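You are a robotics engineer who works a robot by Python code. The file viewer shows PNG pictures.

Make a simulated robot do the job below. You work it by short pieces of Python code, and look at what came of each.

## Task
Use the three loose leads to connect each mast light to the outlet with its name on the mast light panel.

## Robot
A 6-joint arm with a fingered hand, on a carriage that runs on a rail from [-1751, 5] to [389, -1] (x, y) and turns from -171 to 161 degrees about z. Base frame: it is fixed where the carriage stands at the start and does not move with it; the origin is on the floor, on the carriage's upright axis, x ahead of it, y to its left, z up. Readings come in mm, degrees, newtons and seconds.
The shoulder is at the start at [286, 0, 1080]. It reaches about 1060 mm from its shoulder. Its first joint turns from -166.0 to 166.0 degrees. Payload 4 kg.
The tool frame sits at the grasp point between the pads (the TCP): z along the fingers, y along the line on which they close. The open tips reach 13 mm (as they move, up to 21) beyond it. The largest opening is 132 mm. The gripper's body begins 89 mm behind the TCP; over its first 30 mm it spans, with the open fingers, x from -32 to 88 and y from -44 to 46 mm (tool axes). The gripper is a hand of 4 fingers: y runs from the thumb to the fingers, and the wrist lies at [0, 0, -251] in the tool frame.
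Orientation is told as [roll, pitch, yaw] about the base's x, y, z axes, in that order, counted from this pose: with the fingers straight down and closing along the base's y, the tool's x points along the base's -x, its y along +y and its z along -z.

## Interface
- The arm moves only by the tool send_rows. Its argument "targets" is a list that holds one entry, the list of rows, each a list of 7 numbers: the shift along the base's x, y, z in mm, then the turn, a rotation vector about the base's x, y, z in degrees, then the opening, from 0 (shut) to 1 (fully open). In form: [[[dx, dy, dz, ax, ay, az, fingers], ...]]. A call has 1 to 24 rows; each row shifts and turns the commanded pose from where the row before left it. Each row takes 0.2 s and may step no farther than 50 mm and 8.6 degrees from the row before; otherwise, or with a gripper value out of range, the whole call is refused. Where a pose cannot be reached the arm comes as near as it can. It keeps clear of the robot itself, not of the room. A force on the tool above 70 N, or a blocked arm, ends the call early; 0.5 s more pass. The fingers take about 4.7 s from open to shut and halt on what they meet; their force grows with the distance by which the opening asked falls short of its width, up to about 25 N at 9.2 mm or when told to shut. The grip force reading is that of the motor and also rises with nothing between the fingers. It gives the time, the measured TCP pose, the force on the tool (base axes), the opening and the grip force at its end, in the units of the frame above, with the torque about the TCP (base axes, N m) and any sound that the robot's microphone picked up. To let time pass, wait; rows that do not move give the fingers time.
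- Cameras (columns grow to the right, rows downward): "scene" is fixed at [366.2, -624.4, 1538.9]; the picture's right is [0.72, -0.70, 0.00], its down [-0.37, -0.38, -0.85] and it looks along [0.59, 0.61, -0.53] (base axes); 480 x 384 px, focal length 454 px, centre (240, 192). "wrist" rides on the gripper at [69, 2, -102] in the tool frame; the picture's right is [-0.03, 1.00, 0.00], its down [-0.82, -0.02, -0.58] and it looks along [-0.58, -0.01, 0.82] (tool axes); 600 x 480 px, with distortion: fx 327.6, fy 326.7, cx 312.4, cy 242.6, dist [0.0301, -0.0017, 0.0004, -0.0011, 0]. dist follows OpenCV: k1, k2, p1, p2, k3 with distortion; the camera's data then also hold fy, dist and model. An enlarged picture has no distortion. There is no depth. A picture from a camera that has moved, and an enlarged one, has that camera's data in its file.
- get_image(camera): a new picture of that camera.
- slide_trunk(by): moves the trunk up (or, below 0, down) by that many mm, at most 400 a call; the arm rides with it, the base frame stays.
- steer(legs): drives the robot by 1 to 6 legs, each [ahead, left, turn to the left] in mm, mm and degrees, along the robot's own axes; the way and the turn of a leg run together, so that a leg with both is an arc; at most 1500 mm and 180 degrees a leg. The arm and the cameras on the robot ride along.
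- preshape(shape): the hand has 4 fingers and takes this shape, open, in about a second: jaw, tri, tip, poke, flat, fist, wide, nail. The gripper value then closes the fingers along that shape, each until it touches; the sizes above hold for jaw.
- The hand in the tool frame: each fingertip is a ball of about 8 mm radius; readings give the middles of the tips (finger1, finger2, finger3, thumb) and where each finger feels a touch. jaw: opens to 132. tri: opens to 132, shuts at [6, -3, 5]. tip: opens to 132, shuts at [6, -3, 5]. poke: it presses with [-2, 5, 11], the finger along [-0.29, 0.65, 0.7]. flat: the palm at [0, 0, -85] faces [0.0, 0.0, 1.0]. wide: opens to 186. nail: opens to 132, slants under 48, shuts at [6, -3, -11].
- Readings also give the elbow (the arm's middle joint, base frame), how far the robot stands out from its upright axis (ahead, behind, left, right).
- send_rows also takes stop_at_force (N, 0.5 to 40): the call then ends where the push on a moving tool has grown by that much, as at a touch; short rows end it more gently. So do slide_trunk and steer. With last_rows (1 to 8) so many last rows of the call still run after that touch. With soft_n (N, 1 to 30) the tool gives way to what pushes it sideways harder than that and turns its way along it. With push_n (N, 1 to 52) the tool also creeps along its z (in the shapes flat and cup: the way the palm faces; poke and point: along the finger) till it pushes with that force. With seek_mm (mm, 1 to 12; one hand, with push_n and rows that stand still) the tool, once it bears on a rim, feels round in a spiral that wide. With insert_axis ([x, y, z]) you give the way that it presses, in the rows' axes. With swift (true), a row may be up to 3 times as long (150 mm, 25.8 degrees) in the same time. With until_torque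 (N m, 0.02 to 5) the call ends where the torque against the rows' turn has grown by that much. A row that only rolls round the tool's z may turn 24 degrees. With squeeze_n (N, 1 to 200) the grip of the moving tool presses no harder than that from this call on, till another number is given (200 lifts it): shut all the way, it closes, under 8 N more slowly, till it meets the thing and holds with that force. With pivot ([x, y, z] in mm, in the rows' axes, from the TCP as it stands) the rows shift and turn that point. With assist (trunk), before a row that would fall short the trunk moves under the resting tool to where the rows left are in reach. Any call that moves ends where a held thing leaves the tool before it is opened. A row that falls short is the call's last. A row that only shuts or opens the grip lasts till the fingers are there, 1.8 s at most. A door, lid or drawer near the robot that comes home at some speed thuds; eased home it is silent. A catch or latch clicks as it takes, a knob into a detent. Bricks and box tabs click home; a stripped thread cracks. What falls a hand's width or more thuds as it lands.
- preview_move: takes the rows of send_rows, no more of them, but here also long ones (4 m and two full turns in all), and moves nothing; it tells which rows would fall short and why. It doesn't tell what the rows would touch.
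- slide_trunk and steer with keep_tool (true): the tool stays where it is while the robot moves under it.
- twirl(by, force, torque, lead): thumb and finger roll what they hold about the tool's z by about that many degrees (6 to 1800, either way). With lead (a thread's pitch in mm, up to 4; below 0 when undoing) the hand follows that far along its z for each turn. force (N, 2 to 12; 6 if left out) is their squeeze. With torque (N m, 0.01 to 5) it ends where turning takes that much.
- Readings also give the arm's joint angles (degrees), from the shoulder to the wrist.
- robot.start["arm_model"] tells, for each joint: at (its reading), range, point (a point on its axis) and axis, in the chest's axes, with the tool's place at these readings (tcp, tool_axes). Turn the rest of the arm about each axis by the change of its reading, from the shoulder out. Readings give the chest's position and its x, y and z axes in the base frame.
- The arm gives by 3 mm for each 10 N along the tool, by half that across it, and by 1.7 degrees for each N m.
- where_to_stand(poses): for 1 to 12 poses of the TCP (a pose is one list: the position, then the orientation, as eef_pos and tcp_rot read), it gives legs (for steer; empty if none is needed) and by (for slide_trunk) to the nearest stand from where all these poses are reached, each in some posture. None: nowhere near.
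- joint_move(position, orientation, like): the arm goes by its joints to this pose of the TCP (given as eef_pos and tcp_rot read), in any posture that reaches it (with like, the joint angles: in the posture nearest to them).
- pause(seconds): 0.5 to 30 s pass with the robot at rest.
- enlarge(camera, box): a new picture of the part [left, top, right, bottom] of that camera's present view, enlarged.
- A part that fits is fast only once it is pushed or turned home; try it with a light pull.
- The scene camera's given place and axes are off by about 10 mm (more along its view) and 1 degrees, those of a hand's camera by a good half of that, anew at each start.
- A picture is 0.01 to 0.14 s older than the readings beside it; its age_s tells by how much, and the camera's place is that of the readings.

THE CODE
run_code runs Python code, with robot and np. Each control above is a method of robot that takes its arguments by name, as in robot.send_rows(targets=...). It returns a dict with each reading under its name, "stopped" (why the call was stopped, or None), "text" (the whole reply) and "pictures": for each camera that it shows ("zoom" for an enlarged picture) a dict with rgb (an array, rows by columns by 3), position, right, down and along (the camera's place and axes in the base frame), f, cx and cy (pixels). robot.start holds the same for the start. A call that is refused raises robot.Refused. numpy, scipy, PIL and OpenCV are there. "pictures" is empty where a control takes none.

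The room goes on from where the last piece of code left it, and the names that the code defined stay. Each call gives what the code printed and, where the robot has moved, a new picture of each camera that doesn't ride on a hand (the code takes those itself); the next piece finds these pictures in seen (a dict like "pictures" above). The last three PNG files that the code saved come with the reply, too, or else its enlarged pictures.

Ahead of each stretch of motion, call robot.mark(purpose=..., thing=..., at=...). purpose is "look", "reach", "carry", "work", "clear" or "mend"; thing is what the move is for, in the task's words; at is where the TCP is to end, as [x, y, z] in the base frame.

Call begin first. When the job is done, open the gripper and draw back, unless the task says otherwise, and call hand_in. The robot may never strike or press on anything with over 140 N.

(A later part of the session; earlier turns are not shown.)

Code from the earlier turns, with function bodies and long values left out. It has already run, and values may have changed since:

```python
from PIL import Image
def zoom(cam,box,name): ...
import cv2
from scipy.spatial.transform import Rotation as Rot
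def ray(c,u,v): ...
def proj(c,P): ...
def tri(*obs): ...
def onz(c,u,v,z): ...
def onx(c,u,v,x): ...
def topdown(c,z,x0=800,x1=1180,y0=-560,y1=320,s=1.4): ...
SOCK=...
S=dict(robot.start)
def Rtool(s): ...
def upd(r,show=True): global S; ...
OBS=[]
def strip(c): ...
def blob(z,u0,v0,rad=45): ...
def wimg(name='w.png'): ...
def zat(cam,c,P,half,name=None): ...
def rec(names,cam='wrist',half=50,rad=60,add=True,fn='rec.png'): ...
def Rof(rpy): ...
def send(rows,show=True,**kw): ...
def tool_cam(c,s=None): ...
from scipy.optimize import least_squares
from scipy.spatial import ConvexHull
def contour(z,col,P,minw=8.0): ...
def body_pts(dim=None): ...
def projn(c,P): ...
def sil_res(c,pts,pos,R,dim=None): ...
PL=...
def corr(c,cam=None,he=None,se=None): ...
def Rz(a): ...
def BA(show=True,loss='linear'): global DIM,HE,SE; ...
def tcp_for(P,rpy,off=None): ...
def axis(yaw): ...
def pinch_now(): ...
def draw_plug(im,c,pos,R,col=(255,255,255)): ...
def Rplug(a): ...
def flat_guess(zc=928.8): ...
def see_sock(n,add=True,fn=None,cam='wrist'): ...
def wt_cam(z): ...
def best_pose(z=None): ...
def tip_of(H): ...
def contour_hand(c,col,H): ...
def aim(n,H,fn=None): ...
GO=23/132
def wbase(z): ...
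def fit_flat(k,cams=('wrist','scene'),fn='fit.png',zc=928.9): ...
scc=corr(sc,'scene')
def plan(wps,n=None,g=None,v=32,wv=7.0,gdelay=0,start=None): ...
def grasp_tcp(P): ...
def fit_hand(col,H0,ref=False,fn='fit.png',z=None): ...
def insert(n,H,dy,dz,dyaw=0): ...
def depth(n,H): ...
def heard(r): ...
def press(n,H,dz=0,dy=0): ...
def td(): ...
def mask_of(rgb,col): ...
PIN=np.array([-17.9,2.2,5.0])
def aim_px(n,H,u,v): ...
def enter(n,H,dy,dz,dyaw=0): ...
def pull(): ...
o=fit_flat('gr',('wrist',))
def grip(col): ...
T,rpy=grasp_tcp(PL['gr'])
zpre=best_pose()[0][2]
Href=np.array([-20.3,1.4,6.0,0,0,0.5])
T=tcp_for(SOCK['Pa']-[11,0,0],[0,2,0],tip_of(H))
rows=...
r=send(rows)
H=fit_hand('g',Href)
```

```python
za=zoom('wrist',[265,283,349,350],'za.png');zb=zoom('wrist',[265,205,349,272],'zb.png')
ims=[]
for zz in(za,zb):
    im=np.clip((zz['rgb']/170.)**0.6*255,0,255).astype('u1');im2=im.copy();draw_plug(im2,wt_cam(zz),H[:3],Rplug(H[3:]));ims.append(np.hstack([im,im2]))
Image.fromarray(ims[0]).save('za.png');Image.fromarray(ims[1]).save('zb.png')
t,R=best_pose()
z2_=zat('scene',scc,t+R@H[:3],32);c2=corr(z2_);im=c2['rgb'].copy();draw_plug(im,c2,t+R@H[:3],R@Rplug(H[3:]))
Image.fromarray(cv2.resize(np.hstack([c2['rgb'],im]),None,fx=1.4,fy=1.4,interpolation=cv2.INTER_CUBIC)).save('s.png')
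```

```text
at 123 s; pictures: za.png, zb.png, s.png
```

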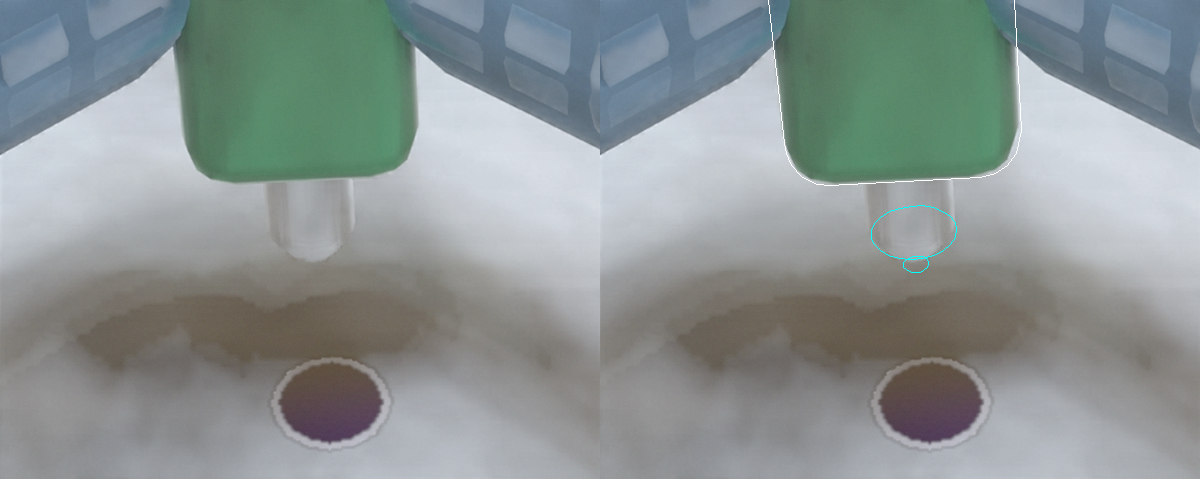

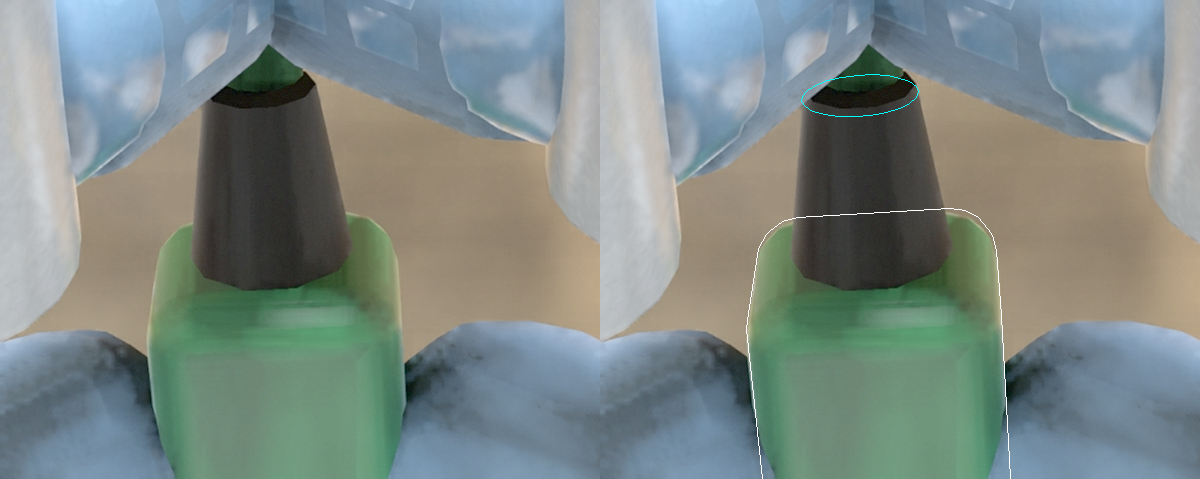

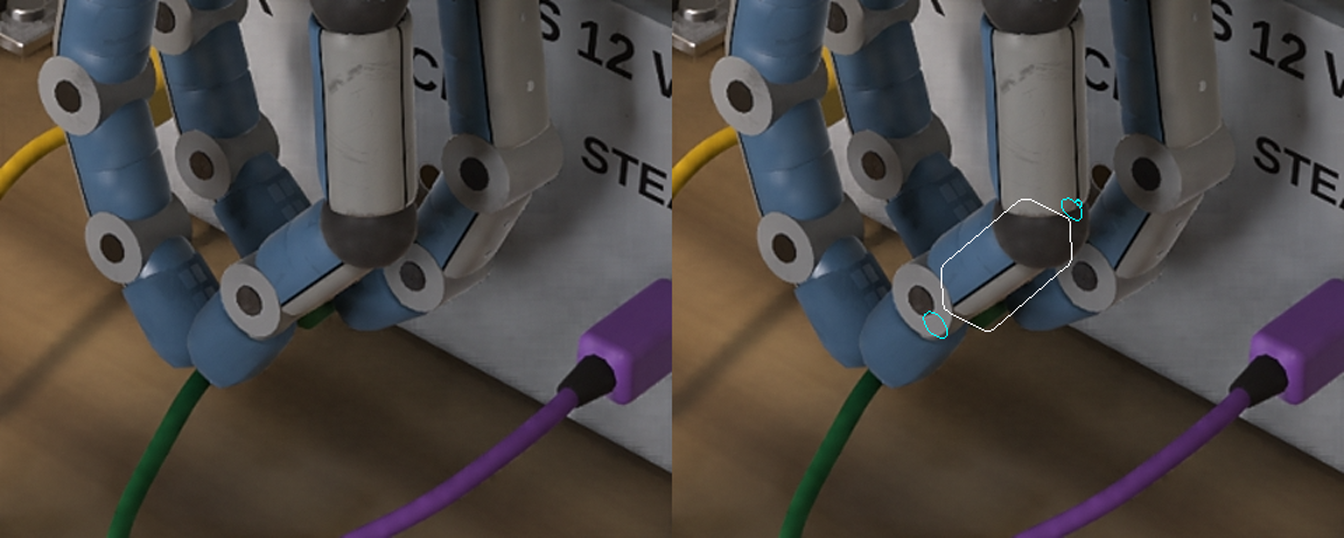

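```python
t,R=best_pose();c=wt_cam(za)
tp=onx(c,313.5,246.5,-45.5);tb=t+R@tp;Pt=R.T@(SOCK['Pa']-t);o_,d_=ray(c,331.5,403);Q=t+R@(o_+d_*((Pt-o_)@d_));print(tp,Q-tb,SOCK['Pa']-tb)
H=np.r_[tp-Rplug([0,-7,1.8])@[24.5,0,0],0,-7,1.8];print(H)
dl=(Q+SOCK['Pa'])/2-tb;gap=-depth('Pa',H)
rv=np.array([0,2.4,-1.3]);sh=Rot.from_rotvec(rv,degrees=True).apply(R@tp)-R@tp
a=(np.array([gap-2,dl[1],dl[2]])-sh)/2;print(a)
assert abs(dl[1])<2 and abs(dl[2])<3.5
robot.mark(purpose='work',thing='green lead, plug into the ANCHOR outlet',at=[1035.5,-102.3,971.6])
r=send([[*a,*(rv/2),0]]*2+[[1.9,0,0,0,0,0,0]]*3,stop_at_force=6);print(depth('Pa',H))
za2=zoom('wrist',[265,268,349,335],'za.png');Image.fromarray(np.clip((za2['rgb']/170.)**0.7*255,0,255).astype('u1')).save('za.png')
```

```text
[-45.5    2.14   2.74] [11.52  0.83  2.8 ] [10.89  0.45  2.06]
[-21.19   1.38   5.73   0.    -7.     1.8 ]
[4.68 0.83 2.17]
{'stopped': None, 'clock': 124.9, 'eef_pos': [1028.7, -103.1, 970.5], 'tcp_rot': [-0.1, 4.5, -1.3], 'wrist_force': [-2.8, 0.7, 0.6], 'ft_torque': [0.0, 0.03, 0.05], 'opening': 0.0, 'gripper_force': 24.9}
2.474411055757355
at 125 s; pictures: scene, za.png
```

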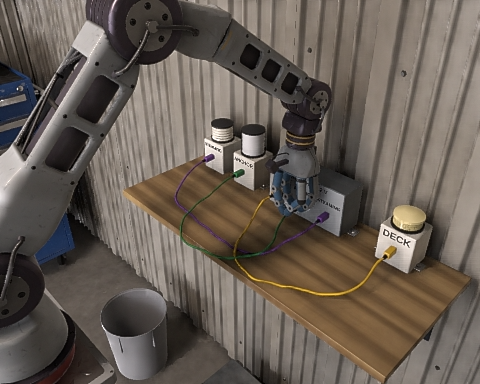

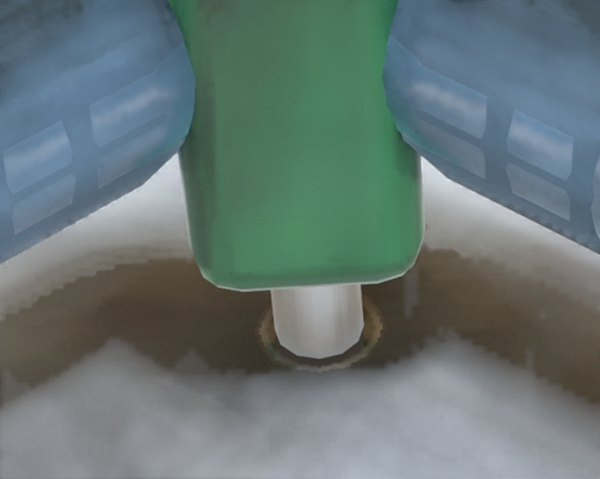

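```python
ok=press('Pa',H,0.8,0.3);print(S.get('touch'))
z=zoom('wrist',[222,205,392,341],'z0.png')
if ok: pull()
z=zoom('wrist',[222,205,392,341],'z.png')
```

```text
{'stopped': None, 'clock': 128.3, 'eef_pos': [1037.0, -103.9, 972.1], 'tcp_rot': [-0.1, 4.9, -1.3], 'wrist_force': [-16.9, 1.6, 0.9], 'ft_torque': [0.01, 0.07, 0.04], 'opening': 0.0, 'gripper_force': 24.8}
depth 11.149041073231682 ['heard: snap']
[None, [-19.0, 7.2, 3.5], [-18.3, -7.1, 4.0], None]
{'stopped': None, 'clock': 129.6, 'eef_pos': [1035.5, -103.1, 972.6], 'tcp_rot': [-0.1, 4.3, -1.3], 'wrist_force': [3.8, 0.8, -0.7], 'ft_torque': [0.01, 0.03, -0.02], 'opening': 0.0, 'gripper_force': 24.4}
pull [3.82, 0.03, -1.37] moved [-1.47 -0.1   0.57] []
at 130 s; pictures: scene, z0.png, z.png
```

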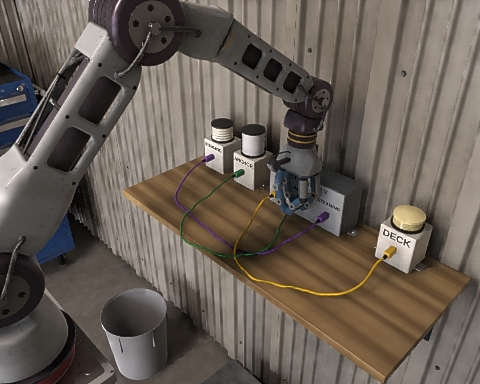

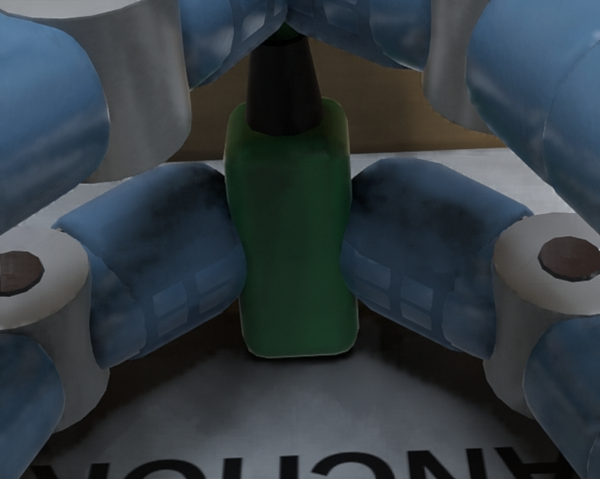

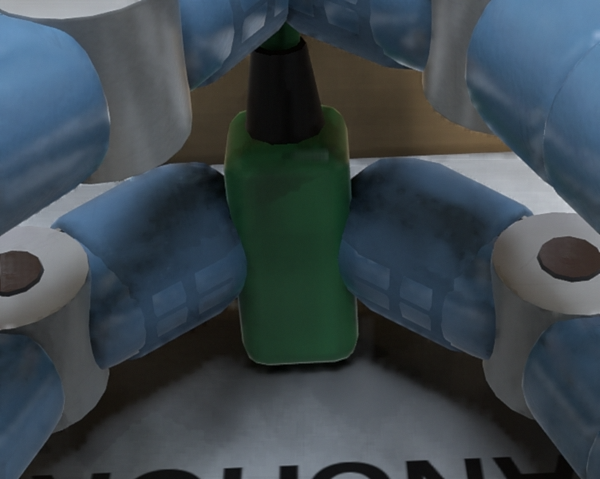

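```python
robot.mark(purpose='clear',thing='green lead, plug in the ANCHOR outlet',at=[860,-70,1200])
r=send([[0,0,0,0,0,0,GO]])
r=send(plan([([1025,-103,1005],[0,2,-1]),([860,-70,1200],[0,0,0])],v=[14,26],g=1.0,gdelay=3))
td();tiles=[]
for n,col in [('Ls','p'),('La','g'),('Ld','y'),('Pd','y'),('Pa','g'),('Ps','p')]:
    P0=SOCK[n]-[15,0,0];z=zat('scene',scc,P0+[0,0,8],30);c=corr(z);pts=contour(c,col,P0)
    def f(x):
        e=sil_res(c,pts,P0+x[:3],Rot.from_euler('xyz',x[3:],degrees=True).as_matrix())*((P0-c['position'])@c['along'])/c['f']+0.1
        return np.r_[x/[10,.7,.7,20,2,2],e/0.3*np.sqrt(8/len(e))]
    s=least_squares(f,np.zeros(6),loss='soft_l1');print(n,'offset from fully seated',s.x,round(s.cost,1));tiles.append(z['rgb'][:380,:480])
Image.fromarray(np.vstack([np.hstack(tiles[:3]),np.hstack(tiles[3:])])).save('all.png');w=wimg()
```

```text
{'stopped': None, 'clock': 131.1, 'eef_pos': [1035.4, -103.1, 972.6], 'tcp_rot': [-0.1, 4.3, -1.2], 'wrist_force': [-1.1, -0.7, -1.2], 'ft_torque': [0.01, 0.03, -0.01], 'opening': 22.5, 'gripper_force': 0.0}
{'stopped': None, 'clock': 134.3, 'eef_pos': [858.1, -70.2, 1198.7], 'tcp_rot': [0.0, 0.1, 0.0], 'wrist_force': [0.1, -0.2, 0.4], 'ft_torque': [0.02, -0.02, -0.01], 'opening': 132.1, 'gripper_force': 0.0}
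Ls offset from fully seated [-2.07  0.06  0.01 -4.36 -1.58  1.09] 1.8
La offset from fully seated [-1.2   0.32  0.29 -5.72  0.01  0.74] 1.8
Ld offset from fully seated [-1.92  0.56  0.1   2.15  0.25  1.49] 6.6
Pd offset from fully seated [-1.1   1.04  0.43 11.89  1.51  2.2 ] 9.8
Pa offset from fully seated [-1.58  0.58  0.38  4.   -1.17  0.77] 2.1
Ps offset from fully seated [-1.33  0.59  0.37  1.77 -1.27  0.57] 1.5
at 134 s; pictures: scene, td.png, all.png, w.png
```

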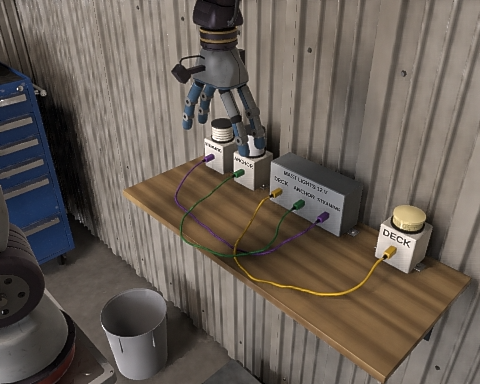

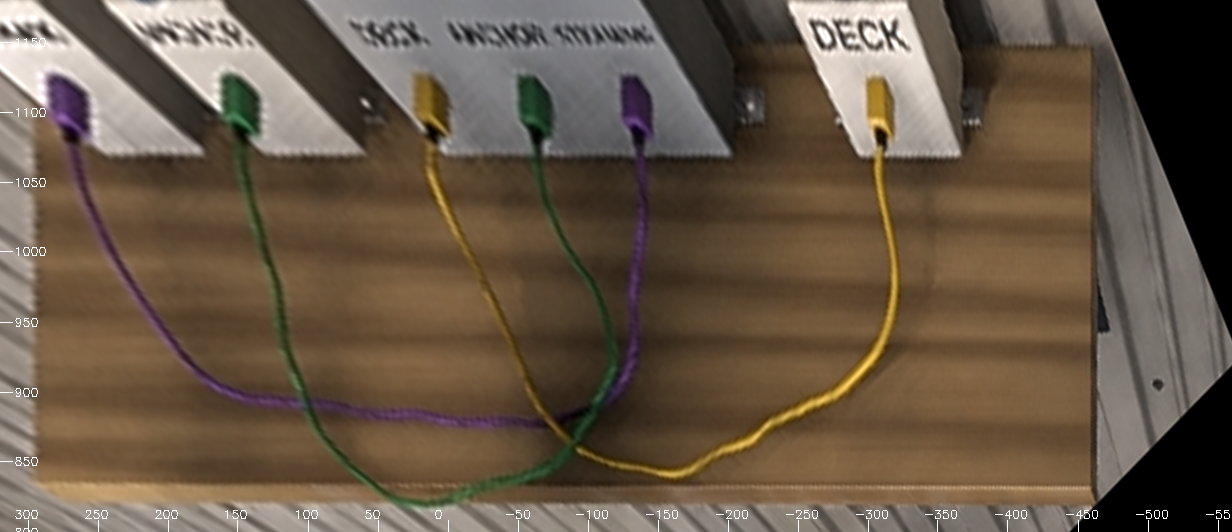

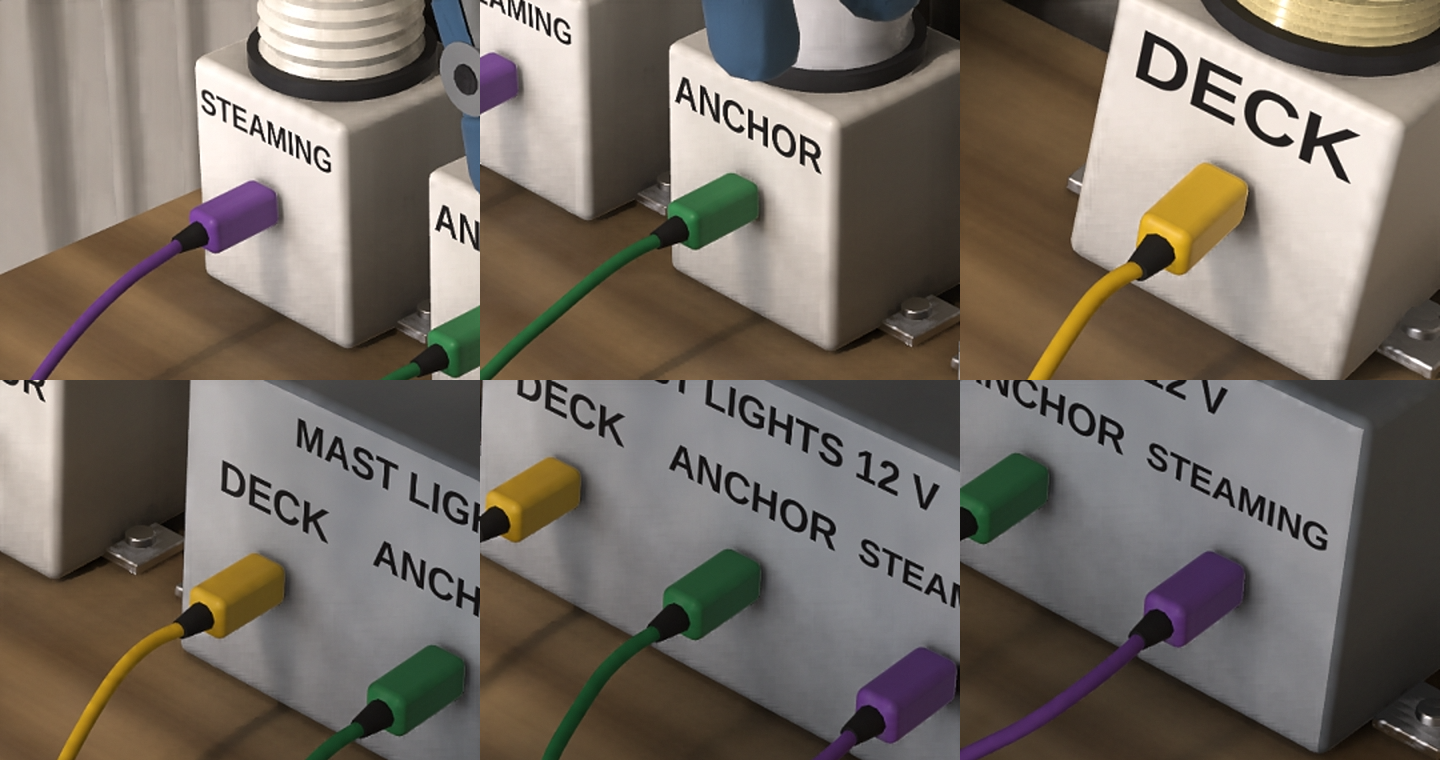

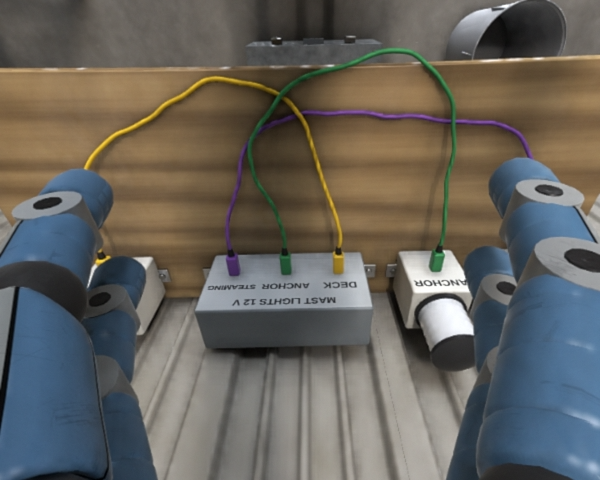

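```python
for n,col in [('Ls','p'),('La','g'),('Ld','y'),('Pd','y'),('Pa','g'),('Ps','p')]:
    ob=[q for q in OBS if q[0]=='scene' and q[1]==n][-1]
    P0=onx(corr(ob[2],'scene'),ob[3]+.5,ob[4]+.5,SOCK[n][0])-[15,0,0];z=zat('scene',scc,P0,30);c=corr(z);pts=contour(c,col,P0)
    def f(x):
        e=sil_res(c,pts,P0+x[:3],Rot.from_euler('xyz',x[3:],degrees=True).as_matrix())*((P0-c['position'])@c['along'])/c['f']+0.1
        return np.r_[x/[10,.3,.3,20,2,2],e/0.3*np.sqrt(8/len(e))]
    s=least_squares(f,np.zeros(6),loss='soft_l1');print(n,'gap mm',round(-s.x[0],2))
z=zoom('scene',[160,105,445,333],'final.png')
```

```text
Ls gap mm 0.28
La gap mm -0.23
Ld gap mm 1.02
Pd gap mm -0.01
Pa gap mm 0.35
Ps gap mm 0.27
at 134 s; pictures: final.png
```

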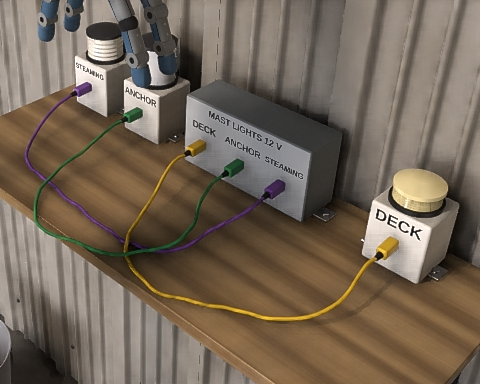

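```python
from scipy.ndimage import map_coordinates
tiles=[]
for n,col in [('Ld','y'),('Pd','y'),('Ps','p'),('Pa','g')]:
    ob=[q for q in OBS if q[0]=='scene' and q[1]==n][-1]
    P0=onx(corr(ob[2],'scene'),ob[3]+.5,ob[4]+.5,SOCK[n][0])-[15,0,0];z=zat('scene',scc,P0-[4,0,0],20);c=corr(z)
    lab=cv2.GaussianBlur(cv2.cvtColor(z['rgb'],cv2.COLOR_RGB2LAB).astype('f4'),(0,0),1.2)
    x=np.zeros(6)
    for it in range(3):
        q=projn(c,body_pts()@Rot.from_euler('xyz',x[3:],degrees=True).as_matrix().T+P0+x[:3]);q=q[ConvexHull(q).vertices];q=np.vstack([q,q[:1]])
        s_=np.r_[0,np.cumsum(np.linalg.norm(np.diff(q,axis=0),axis=1))];ss=np.linspace(0,s_[-1],100,endpoint=False);e=np.stack([np.interp(ss,s_,q[:,i]) for i in(0,1)],1)
        tn=np.roll(e,-1,0)-np.roll(e,1,0);nn=np.stack([tn[:,1],-tn[:,0]],1);nn/=np.linalg.norm(nn,axis=1)[:,None];pts=[];nk=projn(c,P0-[21,0,0])[0];scl=c['f']/((P0-c['position'])@c['along'])
        for a,b in zip(e,nn):
            if np.linalg.norm(a-nk)<6*scl: continue
            k=np.arange(-9,9.1,.5);L_=a+k[:,None]*b-.5;pr=np.stack([map_coordinates(lab[...,i],[L_[:,1],L_[:,0]],order=1) for i in range(3)],1)*[.4,1,1]
            pts.append(a+k[np.argmax(np.linalg.norm(np.gradient(pr,axis=0),axis=1))]*b)
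        pts=np.array(pts)
        def f(x):
            e=sil_res(c,pts,P0+x[:3],Rot.from_euler('xyz',x[3:],degrees=True).as_matrix())/scl;e=e-np.median(e)
            return np.r_[x/[10,.3,.3,20,1.5,1.5],e/0.2*np.sqrt(12/len(e))]
        x=least_squares(f,x).x
    print(n,x)
    im=z['rgb'].copy();draw_plug(im,c,P0,np.eye(3))
    for q in pts: cv2.circle(im,(int(q[0]),int(q[1])),1,(255,0,0),-1)
    tiles.append(im[:380,:480])
Image.fromarray(np.vstack([np.hstack(tiles[:2]),np.hstack(tiles[2:])])).save('all.png')
```

```text
Ld [-0.89 -0.46 -0.22  1.52 -1.53  0.24]
Pd [ 0.16 -0.32 -0.32 -0.05 -1.42  0.08]
Ps [-0.13 -0.5  -0.37 -0.32 -1.98  0.28]
Pa [ 0.08 -0.57 -0.5   2.42 -2.14  0.37]
at 134 s; pictures: all.png
```

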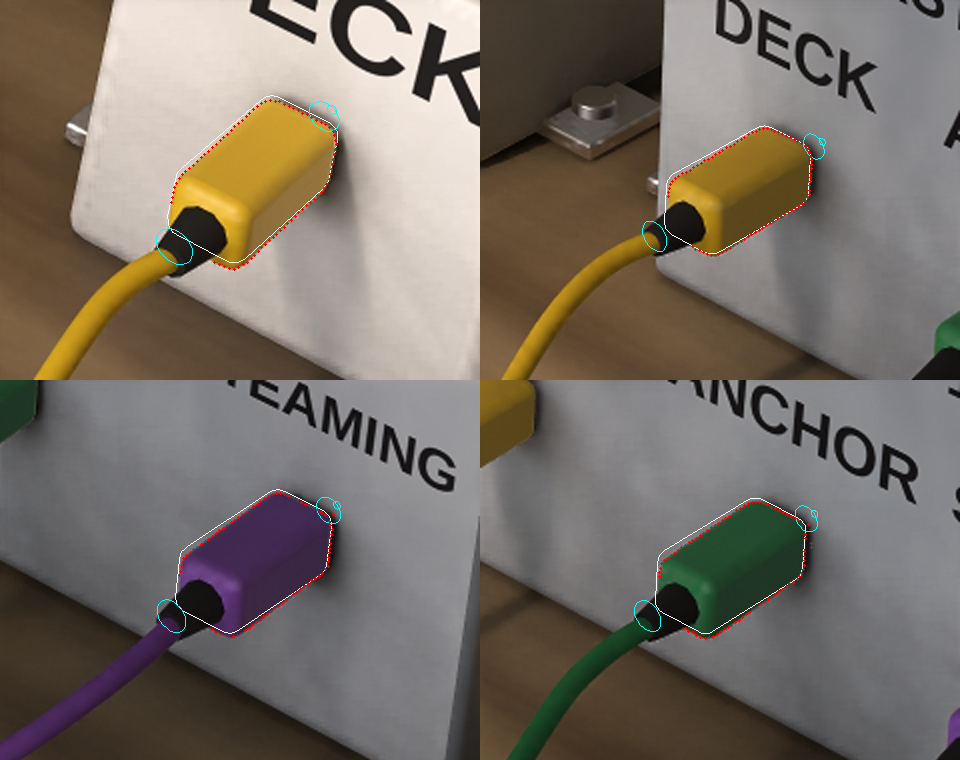

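```python
wb=wbase(wimg(None));NK={};t1=[];t2=[]
for n in('Ld','Ps','Pd'):
    P=SOCK[n]-[36,0,1];a=zat('wrist',wb,P+[14,0,-10],50);b=zat('scene',scc,P,14);NK[n]=(wbase(a),corr(b));t1.append(a['rgb'][:478,:600]);t2.append(b['rgb'][:370,:480])
Image.fromarray(np.hstack(t1)).save('n1.png');Image.fromarray(np.hstack(t2)).save('n2.png')
```

```text
at 134 s; pictures: n1.png, n2.png
```

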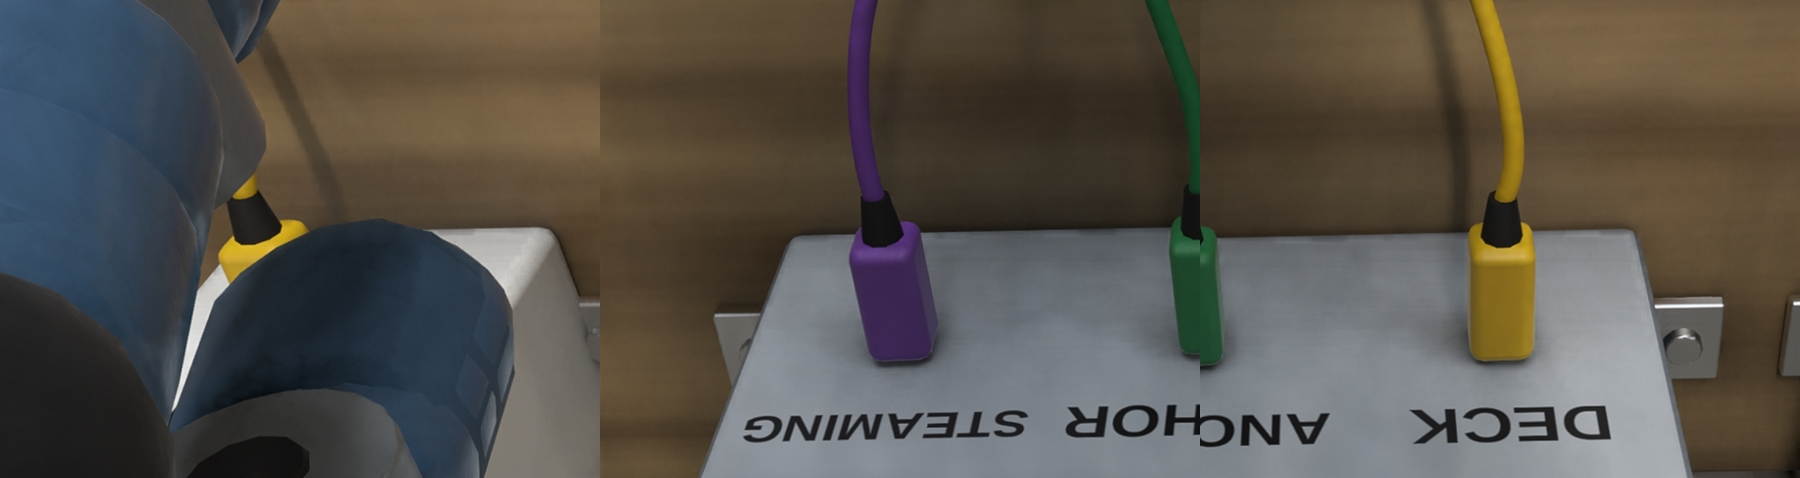

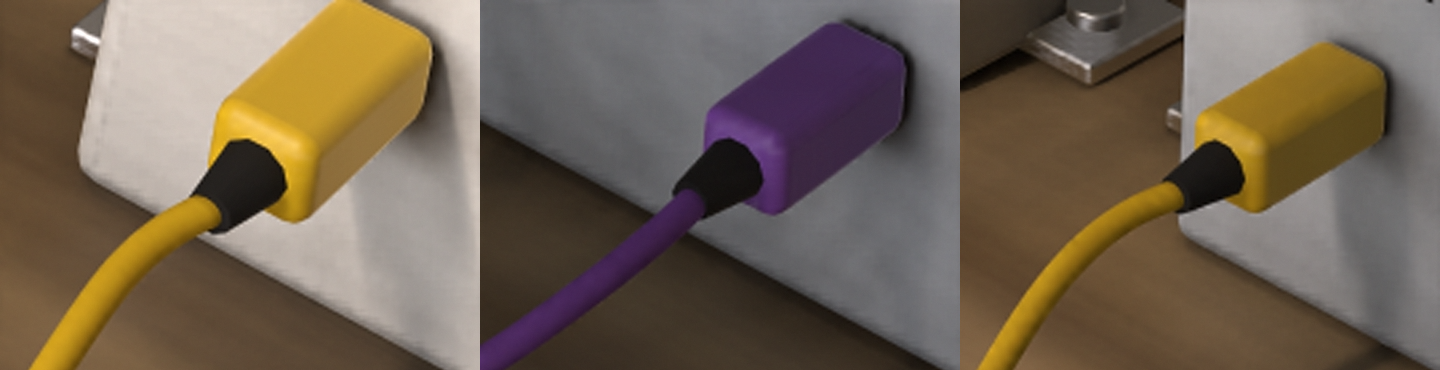

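```python
for n,a,b,e in [('Ld',(243.5,194.5),(207.5,212.5),(500,228)),('Ps',(274,196),(210,200),(350,233.5)),('Pd',(306,195.5),(214,195),(350,233.5))]:
    P,res=tri((NK[n][0],*a),(NK[n][1],*b));E=onz(NK[n][0],*e,921.8);print(n,P,res,'face',E[0],'stand-off',round(E[0]-P[0],2),'vs map',P-SOCK[n])
```

```text
Ld [1028.56 -329.92  964.2 ] [0.0, 0.0] face 1070.495620834282 stand-off 41.94 vs map [-41.6    0.97  -1.51]
Ps [1028.22 -169.26  966.  ] [0.0, 0.0] face 1071.4660971513931 stand-off 43.25 vs map [-42.13  -0.03   0.27]
Pd [1029.03  -33.08  966.4 ] [0.0, 0.0] face 1072.6724580285918 stand-off 43.64 vs map [-41.69   0.39   0.67]
at 134 s; pictures: none, as the robot has not moved
```

Request:
hand_in()

```text
Handed in.
```

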